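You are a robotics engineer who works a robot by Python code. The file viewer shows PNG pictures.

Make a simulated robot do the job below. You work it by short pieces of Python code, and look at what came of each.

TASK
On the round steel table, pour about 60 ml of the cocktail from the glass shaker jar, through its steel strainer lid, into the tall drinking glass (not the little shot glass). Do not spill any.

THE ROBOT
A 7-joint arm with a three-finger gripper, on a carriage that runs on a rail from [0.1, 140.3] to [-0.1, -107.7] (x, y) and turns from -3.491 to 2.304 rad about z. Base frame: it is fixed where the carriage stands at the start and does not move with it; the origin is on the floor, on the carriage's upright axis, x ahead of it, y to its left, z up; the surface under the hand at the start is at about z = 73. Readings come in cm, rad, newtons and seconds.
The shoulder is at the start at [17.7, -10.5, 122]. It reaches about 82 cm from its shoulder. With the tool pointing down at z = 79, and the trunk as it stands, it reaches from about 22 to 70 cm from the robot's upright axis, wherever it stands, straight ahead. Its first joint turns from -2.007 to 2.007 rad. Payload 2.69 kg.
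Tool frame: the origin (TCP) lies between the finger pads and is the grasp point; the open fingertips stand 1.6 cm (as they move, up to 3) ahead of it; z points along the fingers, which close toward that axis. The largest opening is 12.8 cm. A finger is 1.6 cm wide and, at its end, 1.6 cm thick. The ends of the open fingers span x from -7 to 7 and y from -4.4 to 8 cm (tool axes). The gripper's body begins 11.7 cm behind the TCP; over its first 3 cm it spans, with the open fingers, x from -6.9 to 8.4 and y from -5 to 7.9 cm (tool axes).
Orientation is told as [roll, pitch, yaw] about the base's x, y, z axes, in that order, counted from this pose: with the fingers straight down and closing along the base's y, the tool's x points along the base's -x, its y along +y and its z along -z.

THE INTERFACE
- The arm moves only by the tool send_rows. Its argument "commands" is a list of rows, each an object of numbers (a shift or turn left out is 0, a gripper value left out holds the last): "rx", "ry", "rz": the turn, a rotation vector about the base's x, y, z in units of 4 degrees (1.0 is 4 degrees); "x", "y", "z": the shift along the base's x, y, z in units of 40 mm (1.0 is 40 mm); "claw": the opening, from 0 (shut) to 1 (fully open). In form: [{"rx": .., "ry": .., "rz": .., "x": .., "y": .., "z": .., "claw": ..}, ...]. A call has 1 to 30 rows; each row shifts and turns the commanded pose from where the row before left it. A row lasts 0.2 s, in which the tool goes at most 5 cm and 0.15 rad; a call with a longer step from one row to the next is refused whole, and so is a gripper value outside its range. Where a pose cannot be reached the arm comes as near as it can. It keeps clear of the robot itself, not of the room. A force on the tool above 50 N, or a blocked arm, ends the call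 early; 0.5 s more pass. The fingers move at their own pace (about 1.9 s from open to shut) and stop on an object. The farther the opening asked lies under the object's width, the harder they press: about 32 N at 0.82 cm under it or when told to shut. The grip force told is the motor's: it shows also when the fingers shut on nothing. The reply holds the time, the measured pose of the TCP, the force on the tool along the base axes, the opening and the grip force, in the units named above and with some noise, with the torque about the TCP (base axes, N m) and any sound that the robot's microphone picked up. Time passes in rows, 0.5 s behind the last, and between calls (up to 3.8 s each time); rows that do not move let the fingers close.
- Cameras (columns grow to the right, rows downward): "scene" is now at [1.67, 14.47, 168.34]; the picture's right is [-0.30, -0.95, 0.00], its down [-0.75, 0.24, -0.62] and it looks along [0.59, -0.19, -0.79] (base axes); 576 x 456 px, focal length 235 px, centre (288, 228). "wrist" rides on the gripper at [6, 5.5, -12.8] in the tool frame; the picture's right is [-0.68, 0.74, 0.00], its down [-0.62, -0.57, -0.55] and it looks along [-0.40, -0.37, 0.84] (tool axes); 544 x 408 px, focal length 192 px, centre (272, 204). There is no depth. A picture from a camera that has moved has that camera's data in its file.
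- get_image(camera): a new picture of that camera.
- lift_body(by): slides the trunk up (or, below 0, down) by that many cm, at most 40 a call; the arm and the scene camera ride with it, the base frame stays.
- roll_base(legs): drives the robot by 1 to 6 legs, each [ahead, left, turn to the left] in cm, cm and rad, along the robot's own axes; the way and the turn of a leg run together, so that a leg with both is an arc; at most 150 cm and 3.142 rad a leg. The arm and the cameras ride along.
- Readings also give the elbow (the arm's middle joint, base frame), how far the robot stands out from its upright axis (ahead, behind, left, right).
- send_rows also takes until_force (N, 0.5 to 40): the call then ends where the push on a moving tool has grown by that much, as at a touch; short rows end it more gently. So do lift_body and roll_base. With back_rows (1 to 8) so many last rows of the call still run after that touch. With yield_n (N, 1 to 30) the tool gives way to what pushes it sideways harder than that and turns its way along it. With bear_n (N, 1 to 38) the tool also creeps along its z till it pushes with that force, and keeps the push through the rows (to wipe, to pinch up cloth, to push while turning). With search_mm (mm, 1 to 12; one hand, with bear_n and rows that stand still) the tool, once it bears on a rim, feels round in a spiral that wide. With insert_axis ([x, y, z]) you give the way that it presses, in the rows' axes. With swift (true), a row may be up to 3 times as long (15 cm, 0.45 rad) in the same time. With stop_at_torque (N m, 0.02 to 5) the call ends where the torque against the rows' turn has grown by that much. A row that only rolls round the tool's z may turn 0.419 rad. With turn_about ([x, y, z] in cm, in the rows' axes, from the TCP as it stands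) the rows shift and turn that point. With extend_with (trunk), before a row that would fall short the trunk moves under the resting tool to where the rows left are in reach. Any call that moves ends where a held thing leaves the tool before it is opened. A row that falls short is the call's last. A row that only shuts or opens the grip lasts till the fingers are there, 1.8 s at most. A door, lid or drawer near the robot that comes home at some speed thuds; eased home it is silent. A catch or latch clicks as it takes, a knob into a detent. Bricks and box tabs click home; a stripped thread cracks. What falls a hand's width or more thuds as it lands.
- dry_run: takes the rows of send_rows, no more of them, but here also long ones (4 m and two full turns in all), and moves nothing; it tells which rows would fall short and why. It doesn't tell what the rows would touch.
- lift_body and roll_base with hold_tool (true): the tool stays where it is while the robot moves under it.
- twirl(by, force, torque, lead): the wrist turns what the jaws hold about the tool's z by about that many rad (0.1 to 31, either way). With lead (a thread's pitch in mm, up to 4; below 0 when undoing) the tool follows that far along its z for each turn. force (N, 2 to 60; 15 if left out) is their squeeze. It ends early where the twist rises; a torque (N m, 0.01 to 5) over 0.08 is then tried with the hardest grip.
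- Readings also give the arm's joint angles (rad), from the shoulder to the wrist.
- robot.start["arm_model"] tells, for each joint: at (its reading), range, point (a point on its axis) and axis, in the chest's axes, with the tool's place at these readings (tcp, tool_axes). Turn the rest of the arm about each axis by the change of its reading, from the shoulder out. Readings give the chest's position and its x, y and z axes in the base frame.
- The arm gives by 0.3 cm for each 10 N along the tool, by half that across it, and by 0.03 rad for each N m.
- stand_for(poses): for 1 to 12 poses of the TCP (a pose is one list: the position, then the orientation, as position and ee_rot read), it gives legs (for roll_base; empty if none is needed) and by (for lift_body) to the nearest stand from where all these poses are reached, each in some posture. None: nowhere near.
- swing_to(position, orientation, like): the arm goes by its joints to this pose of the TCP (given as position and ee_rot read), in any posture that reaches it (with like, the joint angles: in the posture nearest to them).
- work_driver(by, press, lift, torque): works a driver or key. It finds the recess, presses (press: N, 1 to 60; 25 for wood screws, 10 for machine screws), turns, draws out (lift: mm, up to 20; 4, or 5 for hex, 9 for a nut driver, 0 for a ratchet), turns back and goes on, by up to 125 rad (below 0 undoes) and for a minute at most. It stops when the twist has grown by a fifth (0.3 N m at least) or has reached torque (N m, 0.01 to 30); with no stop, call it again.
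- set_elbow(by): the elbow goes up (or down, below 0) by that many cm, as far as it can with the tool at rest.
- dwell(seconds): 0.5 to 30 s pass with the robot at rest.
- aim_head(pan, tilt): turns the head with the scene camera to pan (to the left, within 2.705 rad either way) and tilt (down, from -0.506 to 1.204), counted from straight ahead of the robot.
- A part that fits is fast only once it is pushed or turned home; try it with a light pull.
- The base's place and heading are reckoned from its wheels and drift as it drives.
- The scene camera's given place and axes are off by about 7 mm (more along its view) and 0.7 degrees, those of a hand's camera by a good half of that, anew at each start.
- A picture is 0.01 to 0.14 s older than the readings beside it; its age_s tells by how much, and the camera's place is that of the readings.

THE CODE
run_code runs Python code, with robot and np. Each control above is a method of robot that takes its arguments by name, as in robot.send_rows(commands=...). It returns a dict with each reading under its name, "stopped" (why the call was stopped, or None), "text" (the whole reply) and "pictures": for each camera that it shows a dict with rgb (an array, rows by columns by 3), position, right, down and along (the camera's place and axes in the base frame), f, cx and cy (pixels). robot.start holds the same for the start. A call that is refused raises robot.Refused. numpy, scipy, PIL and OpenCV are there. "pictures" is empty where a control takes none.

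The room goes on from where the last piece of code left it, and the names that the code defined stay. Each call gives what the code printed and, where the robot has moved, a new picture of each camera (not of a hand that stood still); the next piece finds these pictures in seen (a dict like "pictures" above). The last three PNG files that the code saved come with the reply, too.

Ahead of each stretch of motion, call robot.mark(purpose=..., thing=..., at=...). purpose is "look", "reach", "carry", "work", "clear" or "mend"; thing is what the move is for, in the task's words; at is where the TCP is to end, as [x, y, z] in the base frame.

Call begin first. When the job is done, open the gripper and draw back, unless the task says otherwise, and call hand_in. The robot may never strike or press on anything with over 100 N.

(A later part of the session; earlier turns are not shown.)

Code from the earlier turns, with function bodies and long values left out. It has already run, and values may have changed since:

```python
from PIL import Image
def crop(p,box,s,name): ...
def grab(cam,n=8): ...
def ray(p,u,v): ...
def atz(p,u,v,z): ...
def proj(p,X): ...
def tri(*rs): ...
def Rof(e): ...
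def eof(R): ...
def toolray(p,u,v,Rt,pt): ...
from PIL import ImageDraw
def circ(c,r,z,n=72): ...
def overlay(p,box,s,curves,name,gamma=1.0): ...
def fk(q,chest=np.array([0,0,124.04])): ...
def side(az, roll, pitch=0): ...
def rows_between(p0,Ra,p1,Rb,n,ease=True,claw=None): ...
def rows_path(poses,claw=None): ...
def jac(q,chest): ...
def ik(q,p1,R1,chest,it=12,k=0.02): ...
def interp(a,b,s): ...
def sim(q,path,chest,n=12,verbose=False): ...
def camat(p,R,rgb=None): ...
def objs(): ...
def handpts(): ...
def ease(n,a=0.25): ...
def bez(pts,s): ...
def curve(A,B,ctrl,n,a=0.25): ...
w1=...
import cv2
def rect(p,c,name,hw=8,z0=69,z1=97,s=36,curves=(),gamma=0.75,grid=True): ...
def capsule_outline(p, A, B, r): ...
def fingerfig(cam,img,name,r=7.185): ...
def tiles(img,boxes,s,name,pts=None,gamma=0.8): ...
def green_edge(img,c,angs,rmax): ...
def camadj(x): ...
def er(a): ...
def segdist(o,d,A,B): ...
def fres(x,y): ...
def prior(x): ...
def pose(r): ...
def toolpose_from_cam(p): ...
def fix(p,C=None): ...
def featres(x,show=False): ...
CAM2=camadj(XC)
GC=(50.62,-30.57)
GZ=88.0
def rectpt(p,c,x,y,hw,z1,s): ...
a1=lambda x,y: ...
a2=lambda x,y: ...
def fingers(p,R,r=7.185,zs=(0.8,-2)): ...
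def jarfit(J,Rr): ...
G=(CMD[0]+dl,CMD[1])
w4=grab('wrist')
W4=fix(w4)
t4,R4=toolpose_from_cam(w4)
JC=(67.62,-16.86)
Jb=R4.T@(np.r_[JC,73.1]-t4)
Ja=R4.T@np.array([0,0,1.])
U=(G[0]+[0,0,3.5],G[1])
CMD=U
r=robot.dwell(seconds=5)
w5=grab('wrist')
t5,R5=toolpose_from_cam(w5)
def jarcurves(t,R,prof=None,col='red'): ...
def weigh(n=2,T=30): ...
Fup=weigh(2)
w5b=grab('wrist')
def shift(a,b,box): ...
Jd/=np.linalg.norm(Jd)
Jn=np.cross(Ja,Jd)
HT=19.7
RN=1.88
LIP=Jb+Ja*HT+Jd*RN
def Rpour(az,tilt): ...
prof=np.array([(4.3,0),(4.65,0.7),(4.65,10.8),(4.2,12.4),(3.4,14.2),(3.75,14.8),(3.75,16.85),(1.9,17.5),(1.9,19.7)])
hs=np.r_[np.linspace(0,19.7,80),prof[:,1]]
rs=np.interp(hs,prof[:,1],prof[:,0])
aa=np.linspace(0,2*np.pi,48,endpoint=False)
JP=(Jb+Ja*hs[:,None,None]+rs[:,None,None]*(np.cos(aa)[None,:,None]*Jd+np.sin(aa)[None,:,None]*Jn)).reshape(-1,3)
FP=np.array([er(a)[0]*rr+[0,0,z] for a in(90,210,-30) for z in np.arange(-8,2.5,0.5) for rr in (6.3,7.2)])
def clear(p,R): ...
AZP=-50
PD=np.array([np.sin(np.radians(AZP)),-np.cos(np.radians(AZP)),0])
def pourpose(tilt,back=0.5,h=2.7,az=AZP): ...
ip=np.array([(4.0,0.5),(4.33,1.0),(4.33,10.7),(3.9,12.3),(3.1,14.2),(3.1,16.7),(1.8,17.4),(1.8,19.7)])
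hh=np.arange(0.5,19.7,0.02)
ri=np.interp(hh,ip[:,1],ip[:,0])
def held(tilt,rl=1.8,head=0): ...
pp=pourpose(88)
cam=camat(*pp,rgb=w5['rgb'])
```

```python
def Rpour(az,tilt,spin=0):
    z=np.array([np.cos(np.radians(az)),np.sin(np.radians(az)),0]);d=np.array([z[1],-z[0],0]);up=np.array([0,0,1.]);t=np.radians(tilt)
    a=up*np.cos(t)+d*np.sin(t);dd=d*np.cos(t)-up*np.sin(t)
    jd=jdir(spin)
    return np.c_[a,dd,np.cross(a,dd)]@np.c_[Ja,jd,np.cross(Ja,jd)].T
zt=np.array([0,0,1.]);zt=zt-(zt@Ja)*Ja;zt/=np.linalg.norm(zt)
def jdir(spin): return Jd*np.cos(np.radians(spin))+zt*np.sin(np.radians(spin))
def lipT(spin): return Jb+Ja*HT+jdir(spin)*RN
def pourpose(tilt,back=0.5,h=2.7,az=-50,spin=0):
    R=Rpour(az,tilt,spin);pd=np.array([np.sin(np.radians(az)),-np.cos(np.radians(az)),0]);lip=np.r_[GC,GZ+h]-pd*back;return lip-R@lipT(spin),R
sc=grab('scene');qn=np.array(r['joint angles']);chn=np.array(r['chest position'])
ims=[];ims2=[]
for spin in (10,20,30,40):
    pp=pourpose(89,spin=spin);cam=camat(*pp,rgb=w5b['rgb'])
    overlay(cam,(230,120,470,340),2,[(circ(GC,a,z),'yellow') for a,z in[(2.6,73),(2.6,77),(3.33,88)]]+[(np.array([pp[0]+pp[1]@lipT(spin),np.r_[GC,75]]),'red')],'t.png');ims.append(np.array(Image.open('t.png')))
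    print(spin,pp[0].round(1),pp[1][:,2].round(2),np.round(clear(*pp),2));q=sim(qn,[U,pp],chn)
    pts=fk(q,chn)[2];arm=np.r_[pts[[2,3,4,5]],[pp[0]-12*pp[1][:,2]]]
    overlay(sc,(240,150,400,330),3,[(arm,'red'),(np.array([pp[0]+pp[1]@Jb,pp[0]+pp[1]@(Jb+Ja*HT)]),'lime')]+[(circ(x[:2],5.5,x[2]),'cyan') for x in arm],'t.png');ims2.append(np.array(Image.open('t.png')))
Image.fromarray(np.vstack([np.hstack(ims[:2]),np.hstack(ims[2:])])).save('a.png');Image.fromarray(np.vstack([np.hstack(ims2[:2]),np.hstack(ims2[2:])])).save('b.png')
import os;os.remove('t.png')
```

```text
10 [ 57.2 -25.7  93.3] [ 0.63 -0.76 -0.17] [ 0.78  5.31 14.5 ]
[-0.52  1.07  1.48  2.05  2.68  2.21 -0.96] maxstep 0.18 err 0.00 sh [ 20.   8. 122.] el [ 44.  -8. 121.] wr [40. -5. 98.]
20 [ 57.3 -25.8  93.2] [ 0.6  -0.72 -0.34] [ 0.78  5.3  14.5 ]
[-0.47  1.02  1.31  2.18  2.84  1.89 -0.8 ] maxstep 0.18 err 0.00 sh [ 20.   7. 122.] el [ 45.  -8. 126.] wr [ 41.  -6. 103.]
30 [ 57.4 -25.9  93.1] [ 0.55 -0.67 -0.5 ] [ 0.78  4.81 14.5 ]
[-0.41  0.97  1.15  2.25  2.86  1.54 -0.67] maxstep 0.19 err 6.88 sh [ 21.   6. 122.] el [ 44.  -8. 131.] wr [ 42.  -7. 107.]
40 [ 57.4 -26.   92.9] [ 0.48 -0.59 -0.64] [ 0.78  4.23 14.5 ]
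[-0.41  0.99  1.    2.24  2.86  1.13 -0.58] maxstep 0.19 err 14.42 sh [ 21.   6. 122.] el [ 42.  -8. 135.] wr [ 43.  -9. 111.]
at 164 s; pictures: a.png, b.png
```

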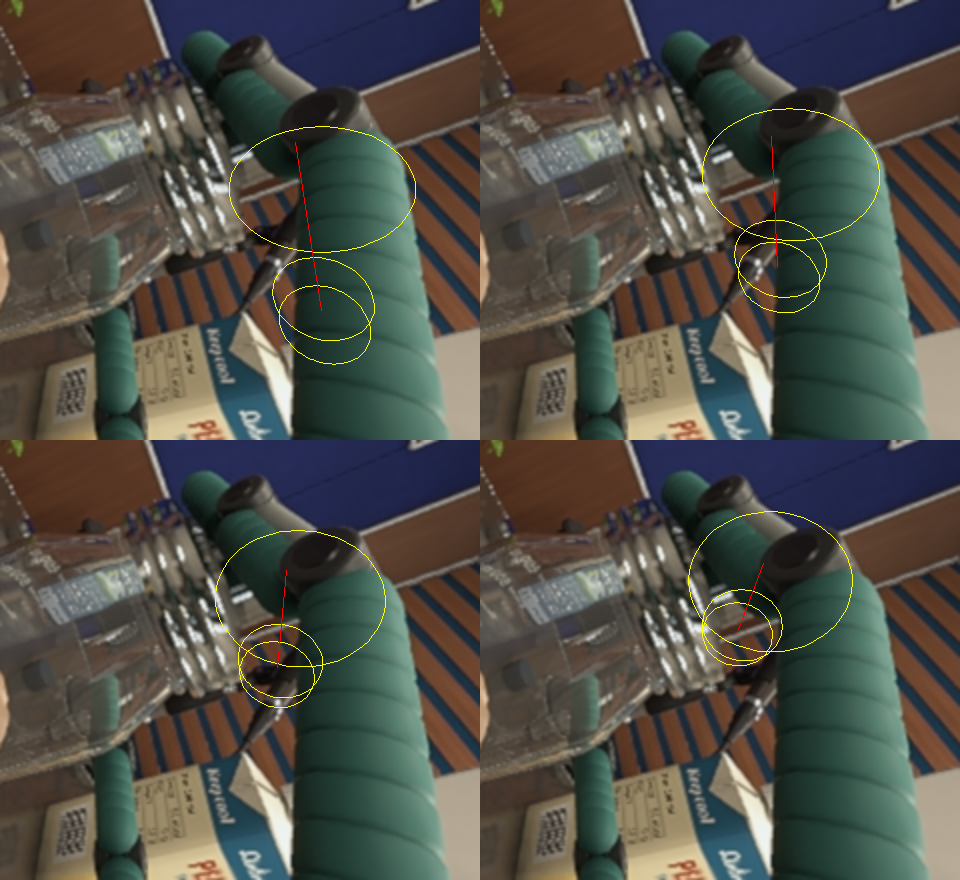

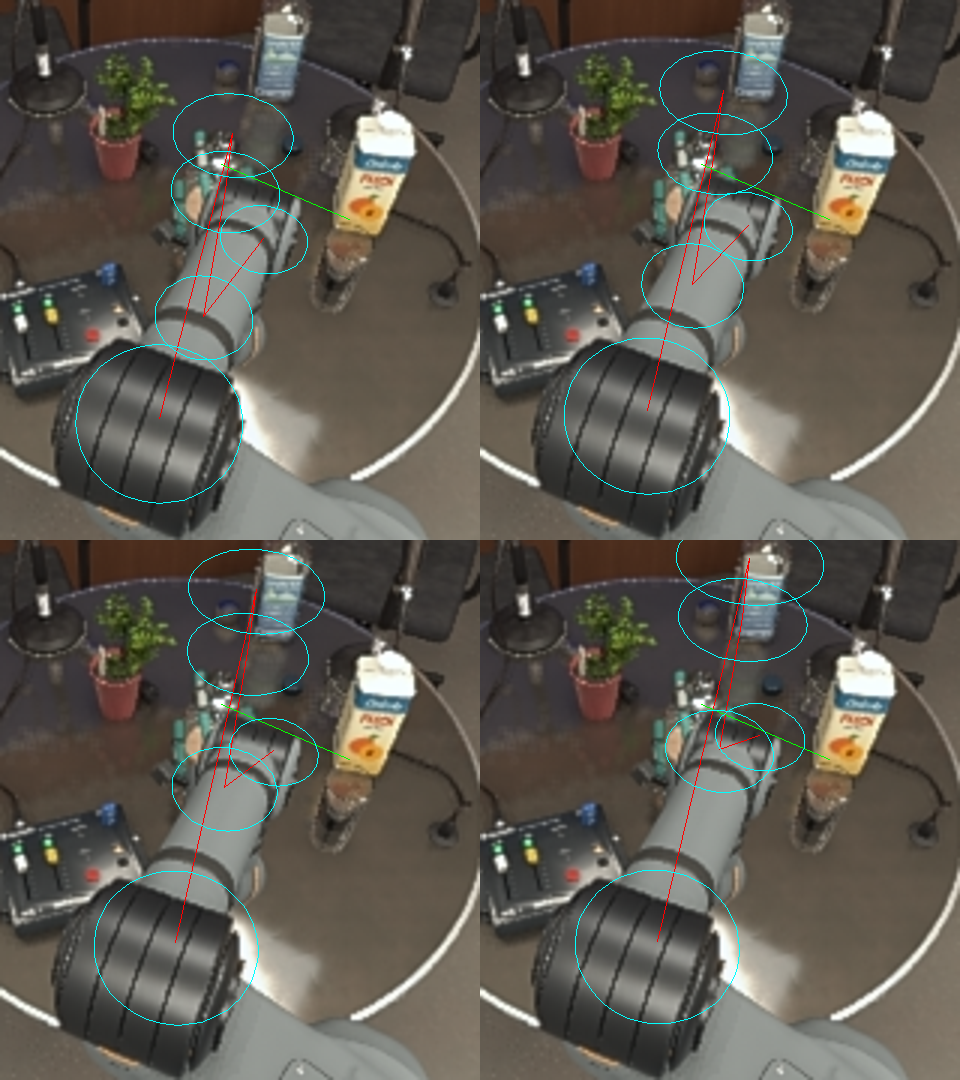

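```python
def tiltof(R): return np.degrees(np.arccos((R@Ja)[2]))
def lowlip(p,R):
    a=R@Ja;d=np.array([0,0,-1.]);d=d-(d@a)*a;d/=np.linalg.norm(d)+1e-9;return p+R@(Jb+Ja*HT)+RN*d
for az in (-30,-38,-45):
    print(az);q=sim(qn,[U,pourpose(80,az=az,spin=25,h=3.6),pourpose(95,az=az,spin=25)],chn)
AZP=-36;SP=25;OFF=np.array([0,0,0.2])
def PP(t,h=None,back=0.5):
    h=h if h is not None else np.interp(t,[70,78,88,95],[4.4,3.8,2.9,2.7])
    p,R=pourpose(t,back,h,AZP,SP);return p+OFF,R
Q=PP(78)
poses=curve(CMD,Q,[(67,-17,93.5),(59.5,-21,95)],28,a=0.3)
q=qn.copy()
for p,R in poses[::2]:
    q,e1,e2=ik(q,p,R,chn,it=10);print(round(tiltof(R)),p.round(1),np.round(clear(p,R),1),(lowlip(p,R)-np.r_[GC,GZ]).round(1),q.round(2),round(e1,2))
print(robot.dry_run(commands=rows_path(poses[::2]+[PP(85),PP(92),PP(100)]))['text'])
```

```text
-30
[-0.42  1.25  1.28  2.34  2.29  1.97 -1.23] maxstep 0.13 err 0.00 sh [ 21.   6. 122.] el [ 40. -15. 127.] wr [ 35.  -9. 104.]
[-0.39  1.38  1.23  2.34  2.11  1.83 -0.97] maxstep 0.02 err 0.00 sh [ 21.   6. 122.] el [ 36. -18. 128.] wr [ 33. -12. 106.]
-38
[-0.44  1.11  1.27  2.3   2.6   1.9  -1.06] maxstep 0.15 err 0.00 sh [ 20.   7. 122.] el [ 43. -11. 127.] wr [ 38.  -7. 104.]
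[-0.45  1.29  1.22  2.31  2.37  1.84 -0.85] maxstep 0.02 err 0.00 sh [ 20.   7. 122.] el [ 39. -14. 129.] wr [ 35. -10. 106.]
-45
[-0.47  1.02  1.25  2.22  2.86  1.76 -0.92] maxstep 0.17 err 1.05 sh [ 20.   7. 122.] el [ 44.  -8. 128.] wr [ 41.  -6. 104.]
[-0.49  1.21  1.21  2.26  2.62  1.77 -0.72] maxstep 0.02 err 0.00 sh [ 20.   7. 122.] el [ 41. -11. 129.] wr [ 38.  -8. 106.]
0 [ 68.  -16.1  88.7] [13.7  8.3  3.5] [16.8 11.8  8.3] [-0.64  1.32  1.79  1.44  2.04  2.03 -2.56] 0.0
2 [ 68.  -16.1  88.9] [13.7  8.4  3.6] [16.4 11.6  8.5] [-0.66  1.34  1.78  1.44  2.06  2.02 -2.53] 0.0
5 [ 67.8 -16.3  89.6] [13.5  8.4  4. ] [15.9 11.   8.9] [-0.69  1.35  1.75  1.48  2.1   2.03 -2.47] 0.0
11 [ 67.3 -16.6  90.5] [13.   8.4  4.5] [15.1 10.   9.4] [-0.72  1.36  1.71  1.55  2.16  2.05 -2.38] 0.0
18 [ 66.5 -17.1  91.4] [12.4  8.3  5.2] [13.9  8.8  9.8] [-0.74  1.36  1.66  1.63  2.23  2.07 -2.27] 0.0
25 [ 65.4 -17.8  92.3] [11.6  8.3  6. ] [12.5  7.6 10. ] [-0.74  1.35  1.6   1.72  2.29  2.09 -2.15] 0.0
33 [ 64.3 -18.5  92.9] [10.6  8.   6.9] [10.9  6.3  9.9] [-0.74  1.34  1.55  1.82  2.34  2.1  -2.03] 0.0
40 [ 63.  -19.3  93.4] [9.3 7.6 7.7] [9.1 5.1 9.5] [-0.73  1.33  1.5   1.91  2.39  2.1  -1.9 ] 0.0
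47 [ 61.6 -20.1  93.7] [7.8 7.  8.6] [7.4 4.  8.9] [-0.7   1.31  1.45  1.99  2.43  2.09 -1.76] 0.0
54 [ 60.3 -21.   93.8] [6.2 6.3 9.5] [5.6 3.  8.2] [-0.67  1.29  1.4   2.07  2.47  2.06 -1.62] 0.0
61 [ 58.9 -21.9  93.8] [ 4.8  5.7 10.4] [3.9 2.1 7.2] [-0.63  1.28  1.36  2.14  2.5   2.02 -1.47] 0.0
68 [ 57.8 -22.8  93.6] [ 3.4  5.1 11.2] [2.4 1.3 6.1] [-0.59  1.26  1.32  2.2   2.53  1.97 -1.33] 0.0
73 [ 56.9 -23.5  93.3] [ 2.4  4.7 11.8] [1.2 0.8 5. ] [-0.55  1.24  1.29  2.24  2.55  1.92 -1.21] 0.0
77 [ 56.3 -24.   93. ] [ 1.7  4.4 12.1] [0.5 0.5 4.3] [-0.52  1.23  1.27  2.26  2.56  1.88 -1.13] 0.0
78 [ 56.2 -24.1  92.9] [ 1.5  4.4 12.2] [0.3 0.4 4. ] [-0.52  1.23  1.26  2.27  2.56  1.86 -1.1 ] 0.0
every row is in reach
at 166 s; pictures: scene, wrist
```

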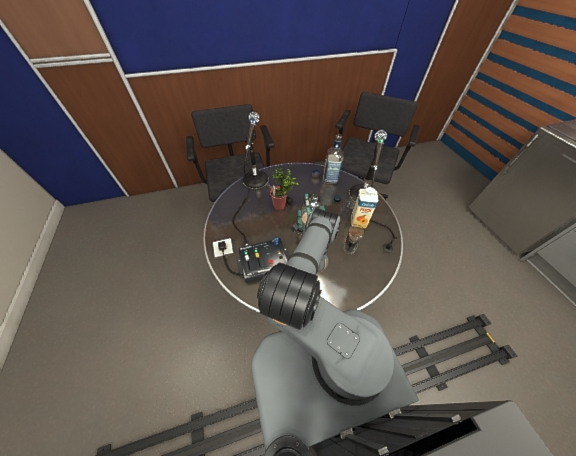

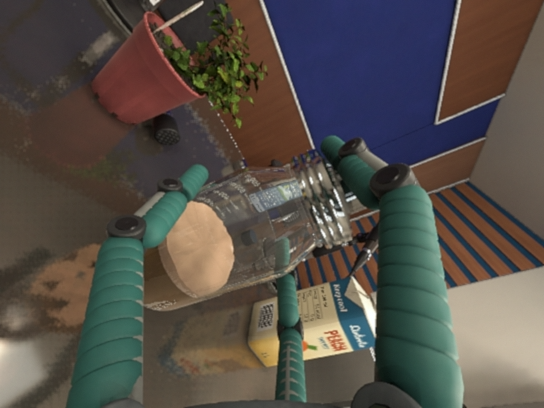

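```python
AZP=-39
Q=PP(75)
poses=curve(CMD,Q,[(66.5,-17.3,93),(58.8,-21.8,94.5)],28,a=0.33)
print(min(clear(p,R)[0] for p,R in poses))
rows=rows_path(poses);d=robot.dry_run(commands=rows)['text'];print(d)
if 'every row' in d:
    robot.mark(purpose='carry',thing='glass shaker jar, over the tall drinking glass',at=Q[0].round(1).tolist())
    r=robot.send_rows(commands=rows);print(r['text']);CMD=Q
    r=robot.dwell(seconds=1.5)
    w6=grab('wrist');s6=grab('scene');t6,R6=toolpose_from_cam(w6);print(t6,Q[0],tiltof(R6),tiltof(pose(r)[1]),lowlip(t6,R6)-np.r_[GC,GZ],clear(t6,R6))
    gl=[(circ(GC,a,z),'yellow') for a,z in[(2.6,73.1),(3.33,88)]]
    overlay(fix(w6),(170,110,470,350),4,jarcurves(t6,R6)+gl,'a.png',0.7);crop(s6,(300,180,400,280),9,'b.png')
```

```text
1.4814635810060068
every row is in reach
time_s: 174.2
position: [56.67, -24.35, 92.5]
ee_rot: [0.893, 0.868, -2.936]
wrist_force: [0.2, 0.1, -7.2]
moment: [-0.26, 0.18, 0.01]
finger_gap: 10.92
finger_force: 29.1
joint angles: [-0.408, 0.983, 1.283, 2.281, 2.749, 1.904, -1.1]
elbow: [44.34, -9.28, 126.48]
joints allow a turn about the tool's z of: [4.014, -1.92]
trunk travel left (down, up): [-83.5, 15.5]
robot x, y, heading: [-0.03, 0.26, -0.003]
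stands out: [63.6, 21.9, 161.3, 128.7]
chest position: [0.15, -0.04, 121.96]
chest axes: [[1.0, 0.0, -0.0008], [0.0, 1.0, 0.0002], [0.0008, -0.0002, 1.0]]
head pan, tilt: [-0.305, 0.904]
[ 56.80242216 -24.53848455  92.55117824] [ 56.51920827 -24.39295574  92.71464471] 74.2397768847971 74.31828603139424 [0.55811004 0.2734647  4.16737842] (np.float64(1.389944368757347), np.float64(4.036548491332242), np.float64(11.244991381218867))
at 179 s; pictures: scene, wrist, a.png, b.png
```

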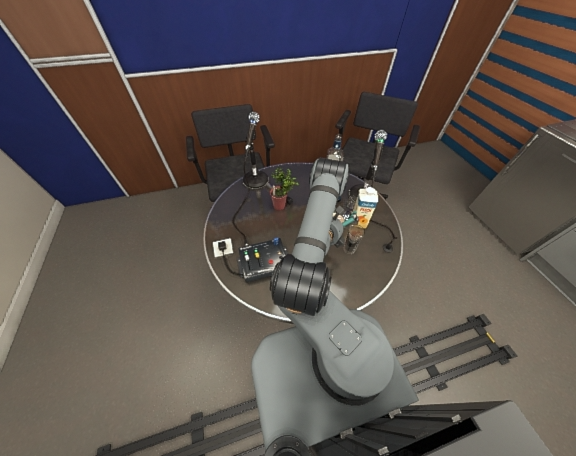

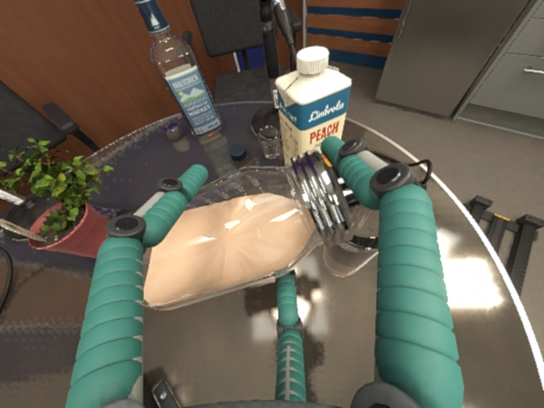

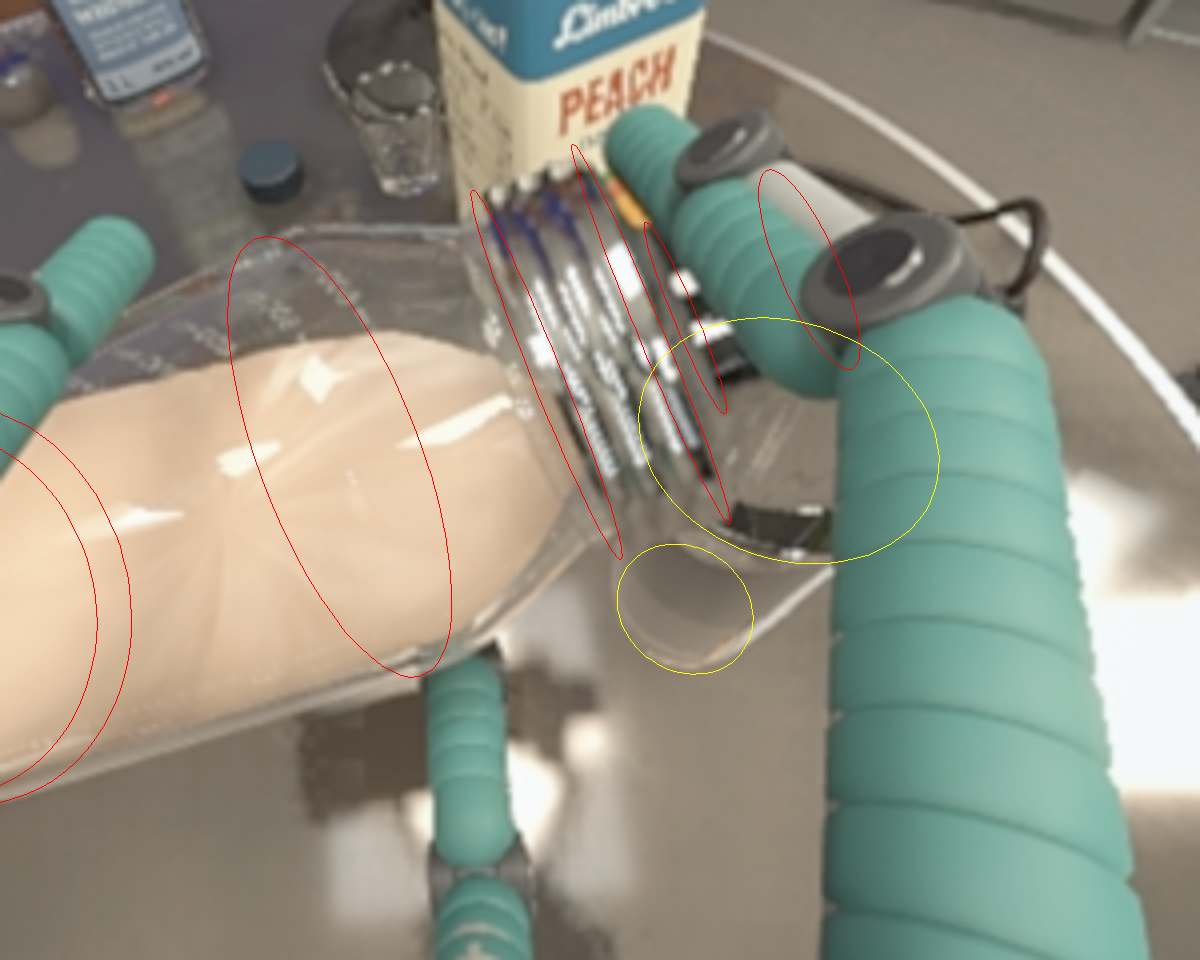

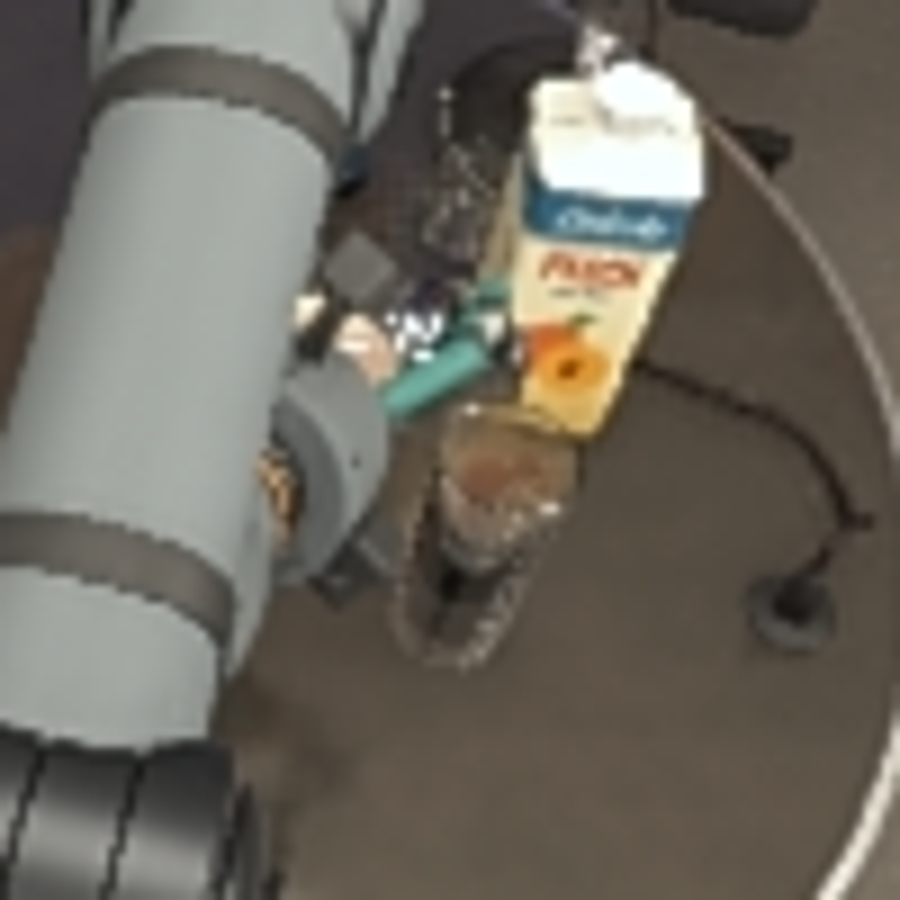

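```python
F0=weigh(4);print(F0,np.linalg.norm(F0))
w7=grab('wrist');s7=grab('scene');t7,R7=toolpose_from_cam(w7);print(t7,tiltof(R7),lowlip(t7,R7)-np.r_[GC,GZ])
print('creep',shift(w6,w7,(300,165,345,240)))
ERR=t7-CMD[0];DT=tiltof(R7)-75;print(ERR,DT)
def patch(p,X,rad):
    u,v=proj(fix(p),X);a=p['rgb'].astype(float);yy,xx=np.mgrid[:408,:544];m=(xx+.5-u)**2+(yy+.5-v)**2<rad**2
    return a[m].mean(0)
print(patch(w7,np.r_[GC,74.5],9))
for t in (75,83,88,92):print(t,np.round(clear(*pourpose(t,0.25,np.interp(t,[70,78,88,95],[4.4,3.8,2.9,2.7]),AZP,SP)),2))
print(robot.dry_run(commands=rows_path([CMD,PP(83),PP(90),PP(96)]))['text'])
```

```text
[[-0.02, 0.06, -6.81], [0.03, 0.01, -6.86], [-0.03, 0.0, -6.88], [0.04, 0.02, -6.83]]
[ 5.000e-03  2.250e-02 -6.845e+00] 6.845038805587592
[ 56.8019991  -24.53803812  92.55076215] 74.23876037331468 [0.55794221 0.2736615  4.16713817]
creep (array([-0.27, -0.12], dtype=float32), 0.973)
[ 0.28279083 -0.14508238 -0.16388255] -0.7612396266853239
[82.2519685  73.24409449 61.83858268]
75 [ 1.22  3.81 11.34]
83 [ 1.08  4.58 13.19]
88 [ 0.92  4.98 14.37]
92 [ 1.02  5.24 15.23]
every row is in reach
at 305 s; pictures: scene, wrist
```

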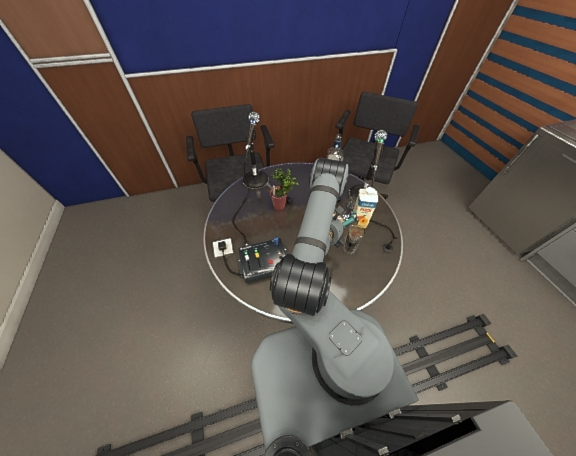

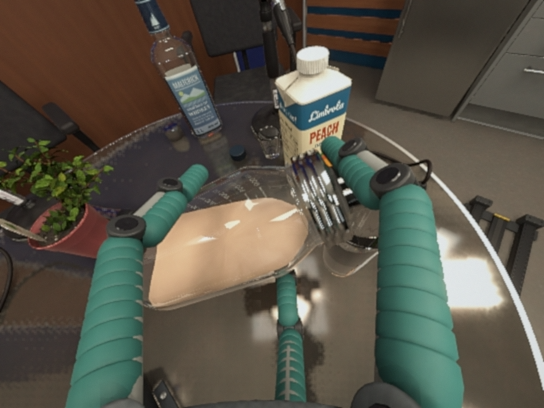

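```python
OFF=np.array([-0.2,0.1,0.05])
TC=75.
def tilt_to(t,n,first=False):
    global CMD,TC,r
    ss=ease(n,0.4) if n>2 else np.linspace(0,1,n+1)
    d0=CMD[0]-PP(TC,back=0.25)[0]
    poses=[CMD]+[(PP(TC+(t-TC)*s,back=0.25)[0]+d0*(1-s),PP(TC+(t-TC)*s)[1]) for s in ss[1:]]
    r=robot.send_rows(commands=rows_path(poses));CMD=poses[-1];TC=t
    if r['stopped']:print('STOP',r['stopped'])
    return r
LOG=[]
def snap():
    p=robot.get_image(camera='wrist')['pictures']['wrist'];t,R=toolpose_from_cam(p)
    c=patch(p,np.r_[GC,74.5],8);e=dict(t=r['time_s'],tilt=tiltof(R),lip=lowlip(t,R)-np.r_[GC,GZ],c=c,p=p,s=r['pictures'].get('scene'));LOG.append(e)
    print(e['t'],TC,round(e['tilt'],2),e['lip'].round(2),c.round(0),round((c[0]-c[2])/c.sum(),3));return (c[0]-c[2])/c.sum()
def sheet(L,name,box=(300,180,400,290),s=4,cols=4,key='p'):
    T=[]
    for e in L:
        im=Image.fromarray((255*(e[key]['rgb']/255.)**0.8).astype(np.uint8)).crop(box);im=im.resize((im.width*s,im.height*s),Image.BICUBIC);ImageDraw.Draw(im).text((4,4),'%.1f %.2f'%(e['t'],e['tilt']),fill='yellow');T.append(np.array(im))
    while len(T)%cols:T.append(np.zeros_like(T[0]))
    Image.fromarray(np.vstack([np.hstack(T[i:i+cols]) for i in range(0,len(T),cols)])).save(name)
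robot.mark(purpose='work',thing='pour the cocktail into the tall drinking glass',at=PP(91,back=0.25)[0].round(1).tolist())
tilt_to(84,9);b=snap()
while TC<90.5 and b<0.135:
    tilt_to(TC+1,3);b=snap()
for i in range(2):
    r=robot.dwell(seconds=0.6);snap()
sheet(LOG[-8:],'a.png')
```

```text
307.3 84 83.17 [0.2  0.15 3.13] [86. 76. 64.] 0.095
308.5 85 84.21 [0.07 0.21 3.04] [93. 83. 70.] 0.093
309.9 86 85.42 [0.02 0.14 2.9 ] [92. 82. 70.] 0.093
311.1 87 86.04 [0.06 0.16 2.94] [89. 79. 67.] 0.094
312.3 88 87.67 [0.18 0.11 2.78] [94. 83. 71.] 0.095
313.4 89 88.23 [0.19 0.15 2.73] [104.  92.  79.] 0.092
314.4 90 89.0 [0.21 0.23 2.85] [92. 82. 70.] 0.092
315.8 91 90.24 [0.1  0.06 2.73] [105.  94.  81.] 0.086
316.7 91 90.24 [0.12 0.07 2.74] [101.  91.  78.] 0.086
317.6 91 90.25 [0.12 0.07 2.73] [105.  95.  81.] 0.086
at 318 s; pictures: scene, wrist, a.png
```

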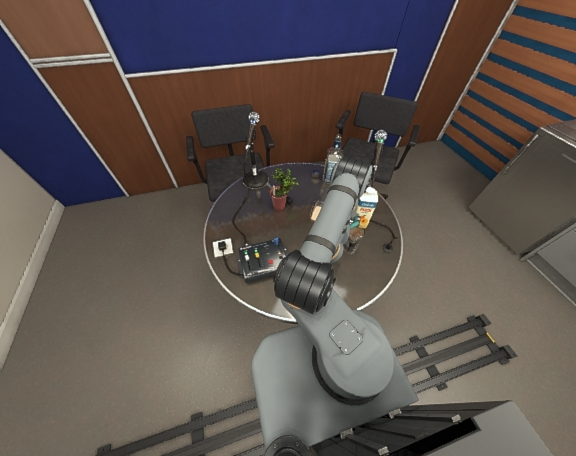

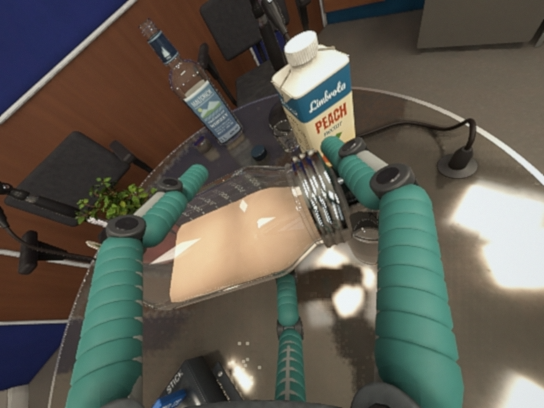

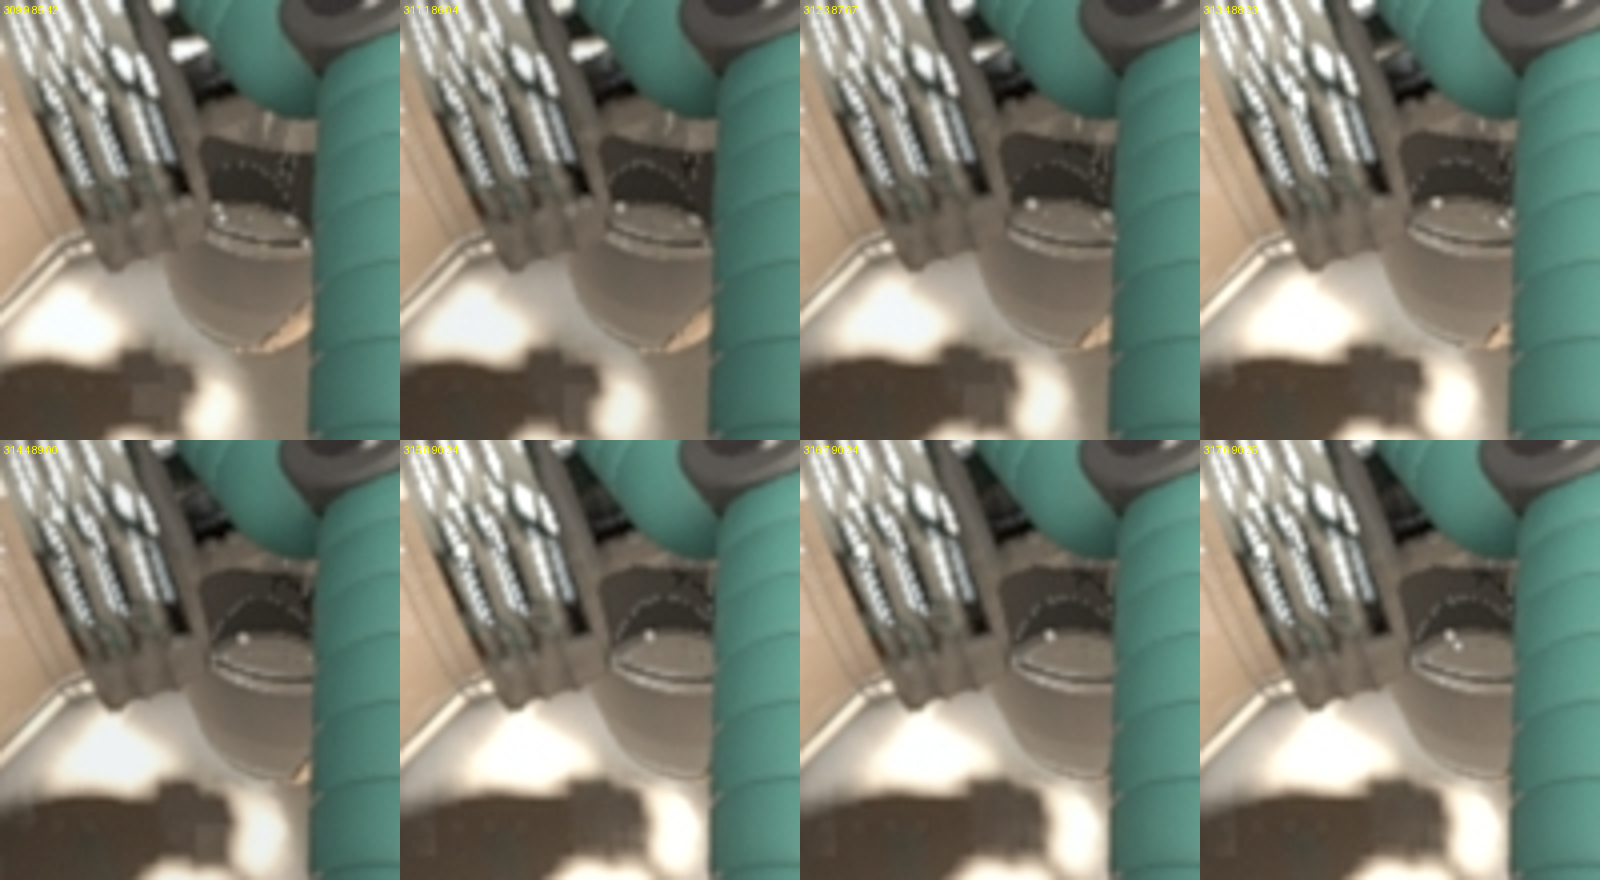

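```python
r=robot.dwell(seconds=10);print(r['mean force']);b=snap()
while TC<93.5 and b<0.11:
    tilt_to(TC+1,3);b=snap()
    if b<0.11:
        r=robot.dwell(seconds=0.6);b=snap()
for i in range(2):
    r=robot.dwell(seconds=0.6);snap()
sheet(LOG[-8:],'a.png')
crop(grab('scene',4),(315,190,385,270),11,'b.png')
```

```text
[-0.03, -0.04, -6.86]
329.9 91 90.25 [0.12 0.07 2.73] [93. 83. 71.] 0.087
330.9 92 91.19 [0.14 0.2  2.61] [101.  96.  83.] 0.066
331.8 92 91.17 [0.13 0.19 2.6 ] [95. 90. 78.] 0.067
332.9 93 92.23 [0.17 0.24 2.58] [87. 90. 77.] 0.038
333.8 93 92.22 [0.15 0.22 2.62] [92. 93. 81.] 0.041
335.1 94 93.42 [0.16 0.12 2.64] [80. 89. 78.] 0.009
336.1 94 93.39 [0.16 0.12 2.65] [83. 92. 80.] 0.01
337.0 94 93.39 [0.16 0.12 2.65] [85. 95. 83.] 0.009
337.9 94 93.39 [0.16 0.12 2.65] [81. 91. 79.] 0.01
at 340 s; pictures: scene, wrist, a.png, b.png
```

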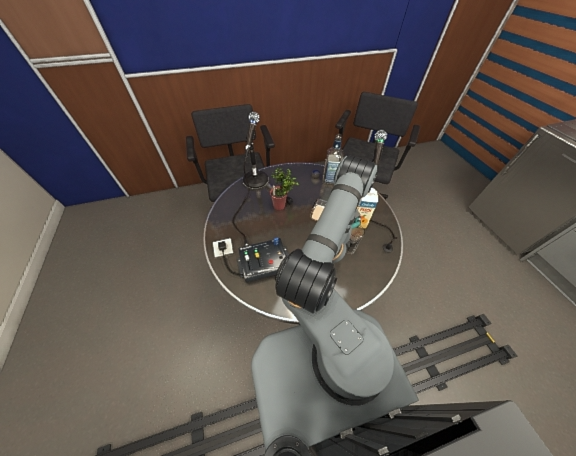

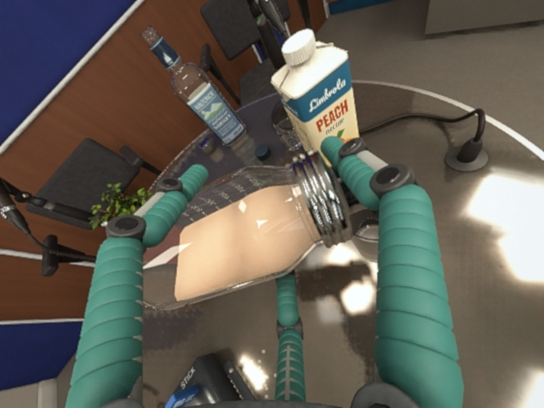

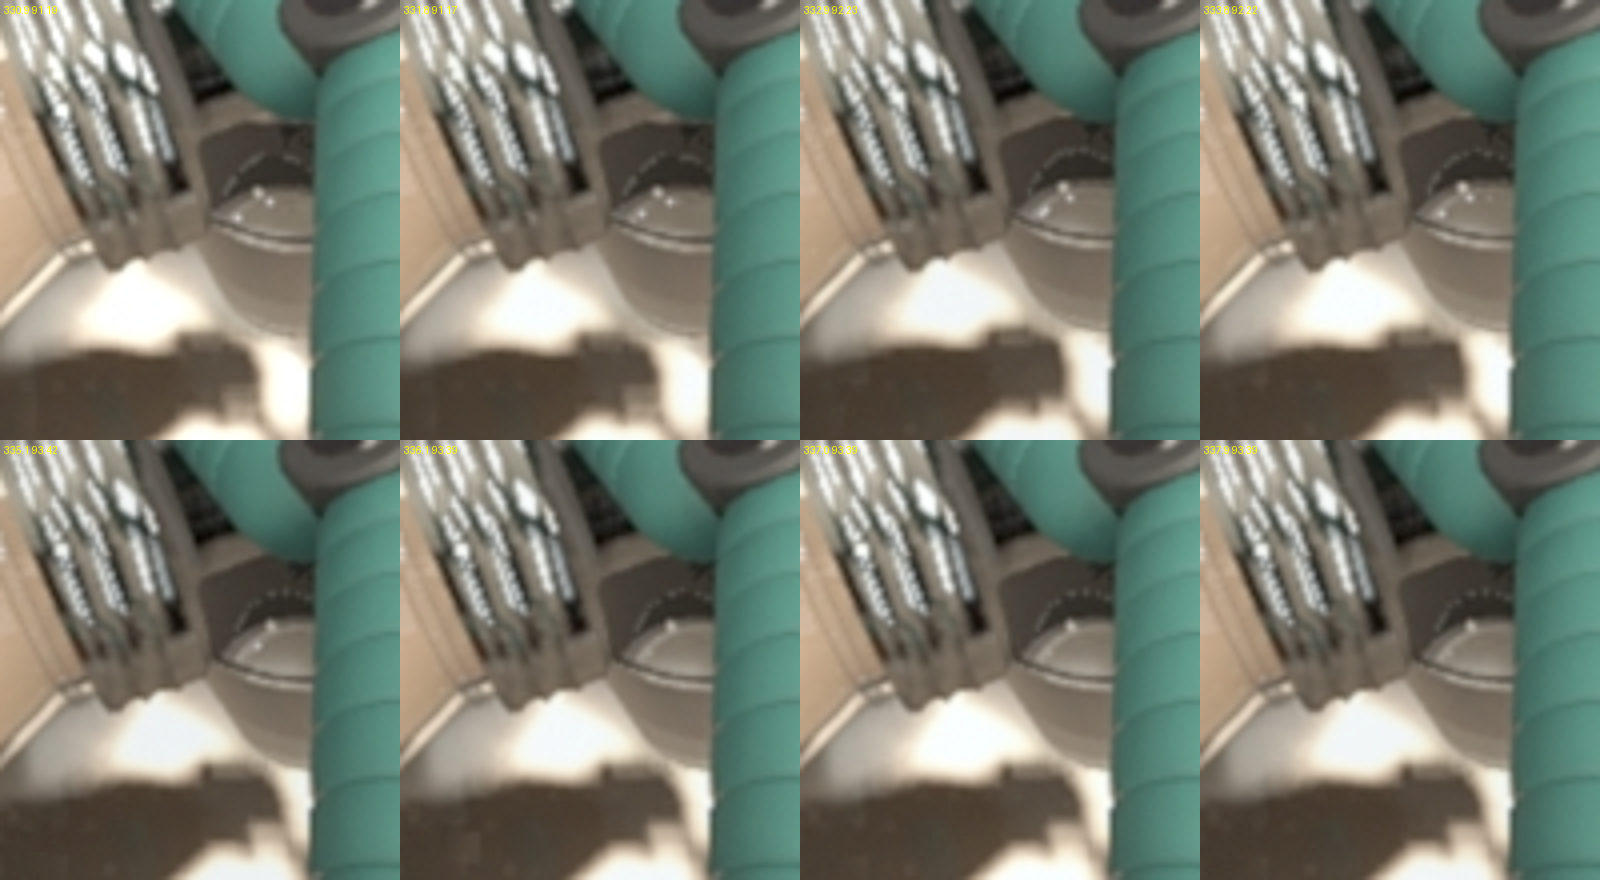

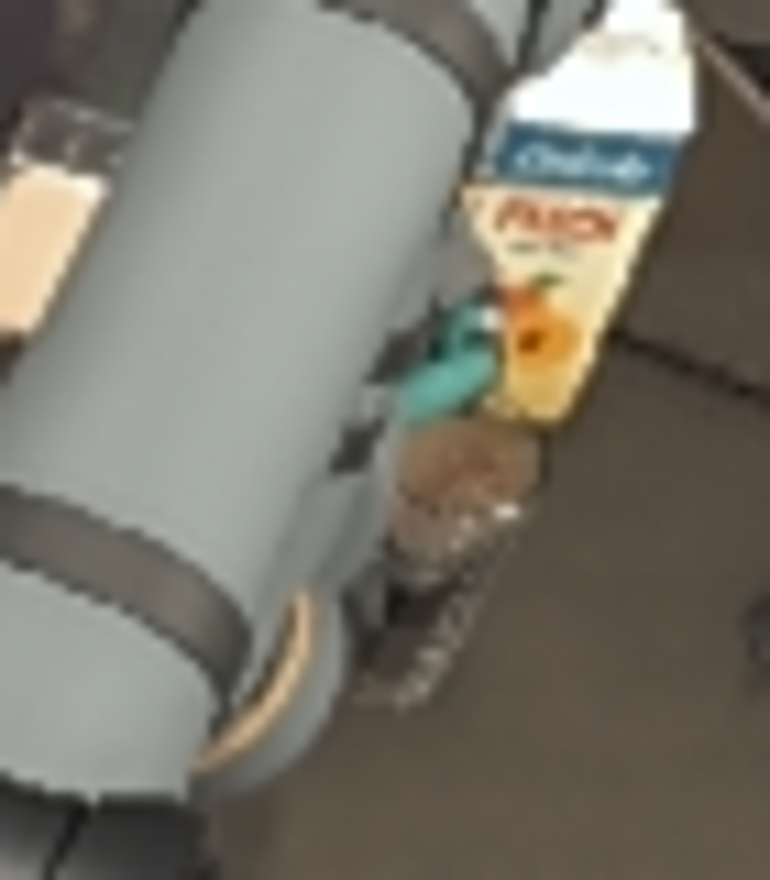

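```python
r=robot.dwell(seconds=20);print(r['mean force'],r['joint angles'],r['moment'])
w8=grab('wrist');t8,R8=toolpose_from_cam(w8);W8=fix(w8)
def levelcurve(t,R,z):
    out=[]
    a=R@Ja;e1=np.cross(a,[0,0,1.]);e1/=np.linalg.norm(e1);e2=np.cross(e1,a);b=t+R@Jb
    L=[];Rr=[]
    for h,rr in zip(hh[::10],ri[::10]):
        c=b+a*h;y=(z-c[2])/e2[2]
        if abs(y)<rr: x=np.sqrt(rr*rr-y*y);L.append(c+e2*y+e1*x);Rr.append(c+e2*y-e1*x)
    return np.array(L+Rr[::-1]+L[:1])
lz=lowlip(t8,R8)[2];print(lz)
overlay(W8,(130,140,400,320),5,[(levelcurve(t8,R8,lz+d),c) for d,c in((0,'red'),(0.8,'blue'),(1.6,'lime'))],'a.png',0.9)
crop(w1,(245,125,285,175),18,'b.png')
```

```text
[0.0, 0.02, -6.82] [-0.319, 1.093, 1.23, 2.381, 2.4, 1.948, -0.906] [-0.27, 0.19, 0.03]
90.65303393183164
at 363 s; pictures: scene, wrist, a.png, b.png
```

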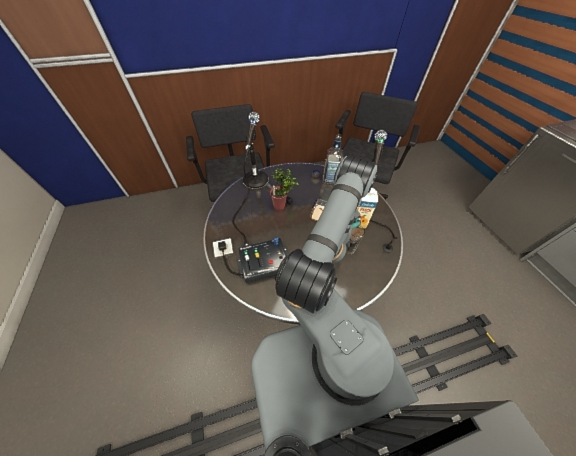

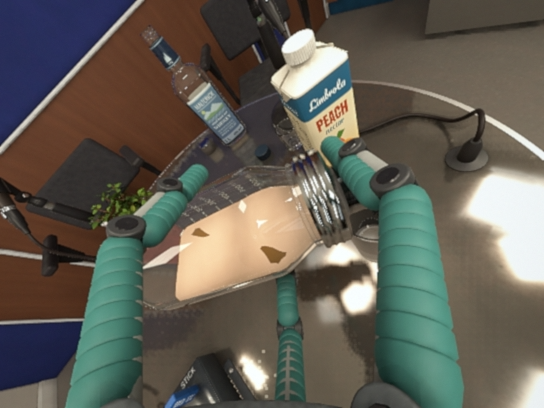

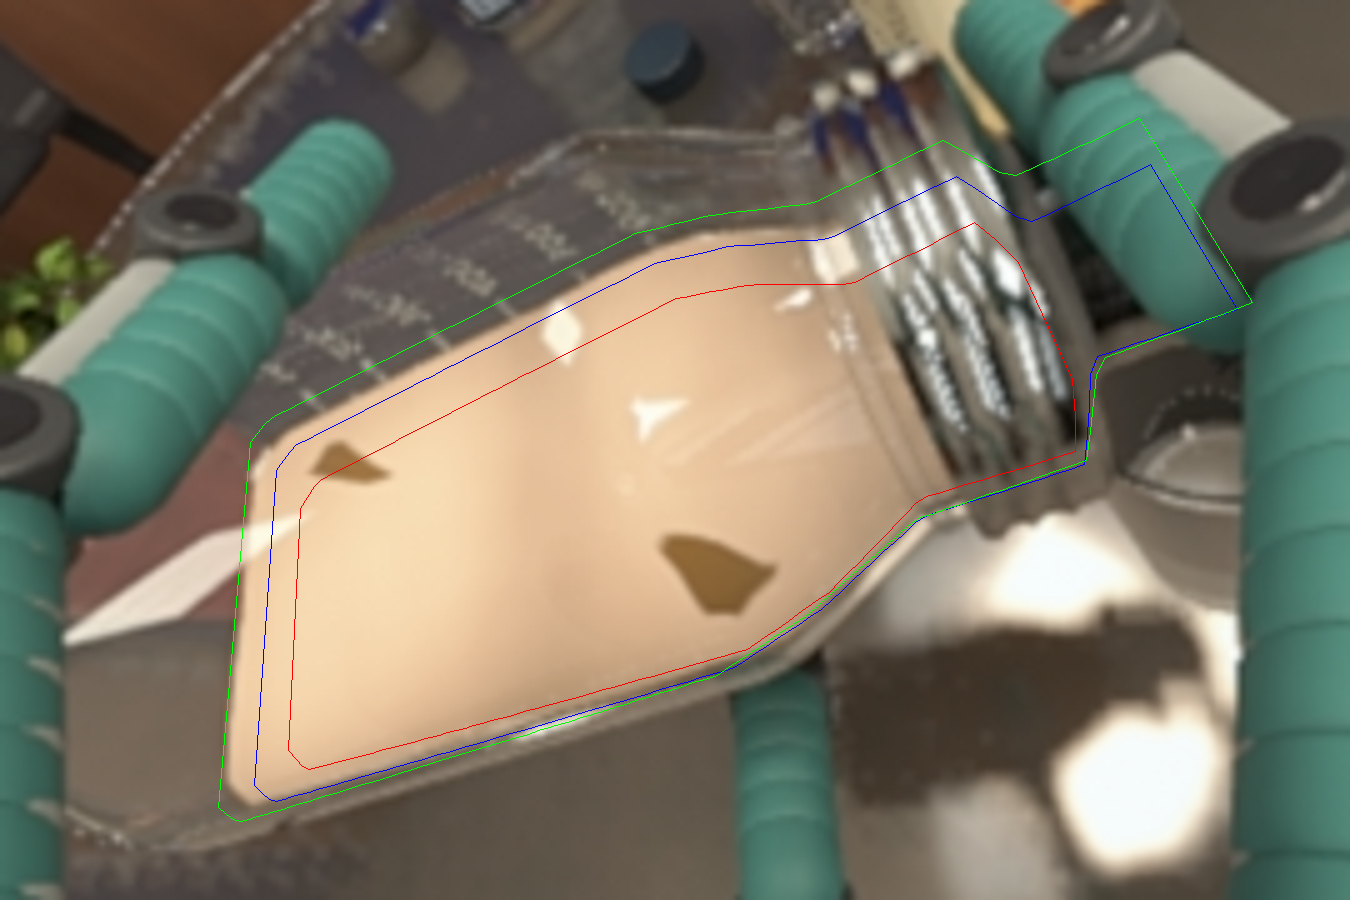

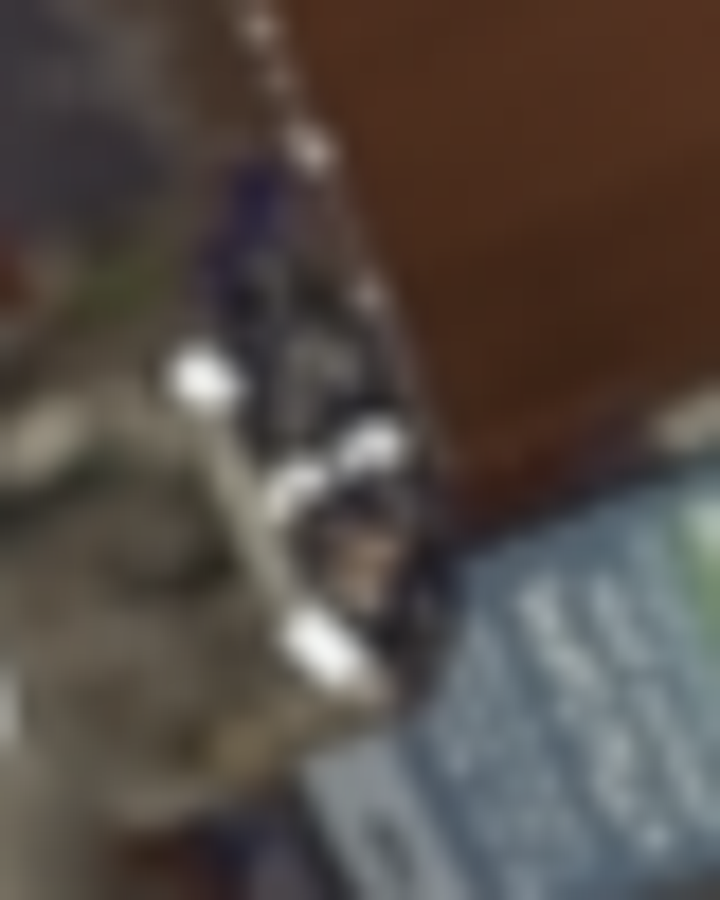

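```python
for t in (91,94,98):
    print('tilt',t)
    for back in (1.0,1.3,1.6,1.9): print(back,[round(float(clear(*pourpose(t,back,h,AZP,SP))[0]),2) for h in (1.0,1.3,1.6,1.9,2.2,2.6)])
qn=np.array(r['joint angles']);ims=[];ims2=[];sc=grab('scene',2)
for az,spin in ((-39,25),(-39,35),(-39,42),(-39,50)):
    pp=pourpose(97,1.5,1.6,az,spin);cam=camat(*pp,rgb=w8['rgb']);
    for k in('right','down','along'):cam[k]=pp[1]@CAM2[k]
    cam['position']=pp[0]+pp[1]@CAM2['position']
    overlay(cam,(290,130,470,290),3,[(circ(GC,a,z),'yellow') for a,z in[(2.45,74.3),(2.6,77),(3.33,88)]]+[(np.array([pp[0]+pp[1]@lipT(spin),np.r_[GC,75]]),'red')],'t.png');ims.append(np.array(Image.open('t.png')))
    print(spin,np.round(clear(*pp),2));q=sim(qn,[CMD,pp],chn)
Image.fromarray(np.vstack([np.hstack(ims[:2]),np.hstack(ims[2:])])).save('a.png');os.remove('t.png')
overlay(W8,(290,130,470,290),6,jarcurves(t8,R8,[(3.72,14.85),(3.72,16.8),(1.9,17.5),(1.9,19.7)])+[(circ(GC,a,z),'yellow') for a,z in[(2.6,73.1),(3.33,88)]],'b.png',0.7)
```

```text
tilt 91
1.0 [0.25, 0.42, 0.43, 0.54, 0.66, 0.95]
1.3 [0.5, 0.67, 0.73, 0.82, 0.92, 1.15]
1.6 [0.78, 0.9, 1.03, 1.09, 1.2, 1.38]
1.9 [0.98, 1.17, 1.32, 1.38, 1.49, 1.63]
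tilt 94
1.0 [0.38, 0.5, 0.55, 0.67, 0.83, 1.13]
1.3 [0.59, 0.8, 0.83, 0.96, 1.07, 1.32]
1.6 [0.86, 1.01, 1.12, 1.22, 1.34, 1.54]
1.9 [0.98, 1.26, 1.42, 1.5, 1.62, 1.79]
tilt 98
1.0 [0.56, 0.6, 0.73, 0.86, 1.05, 1.36]
1.3 [0.74, 0.9, 0.99, 1.13, 1.28, 1.55]
1.6 [0.98, 1.16, 1.26, 1.4, 1.53, 1.76]
1.9 [0.98, 1.28, 1.55, 1.66, 1.8, 2.0]
25 [ 1.13  4.23 14.84]
[-0.43  1.22  1.25  2.3   2.39  1.88 -0.81] maxstep 0.03 err 0.00 sh [ 20.   6. 122.] el [ 40. -14. 128.] wr [ 36.  -9. 105.]
35 [ 1.13  3.7  14.84]
[-0.31  1.08  1.09  2.37  2.55  1.52 -0.64] maxstep 0.04 err 0.00 sh [ 21.   5. 122.] el [ 41. -14. 132.] wr [ 38. -11. 109.]
42 [ 1.13  3.31 14.84]
[-0.23  0.98  0.98  2.37  2.65  1.24 -0.51] maxstep 0.06 err 0.00 sh [ 21.   4. 122.] el [ 40. -14. 135.] wr [ 39. -13. 111.]
50 [ 1.13  2.83 14.84]
[-0.16  0.89  0.88  2.33  2.73  0.9  -0.35] maxstep 0.09 err 0.00 sh [ 22.   2. 122.] el [ 40. -14. 137.] wr [ 41. -15. 114.]
at 366 s; pictures: a.png, b.png
```

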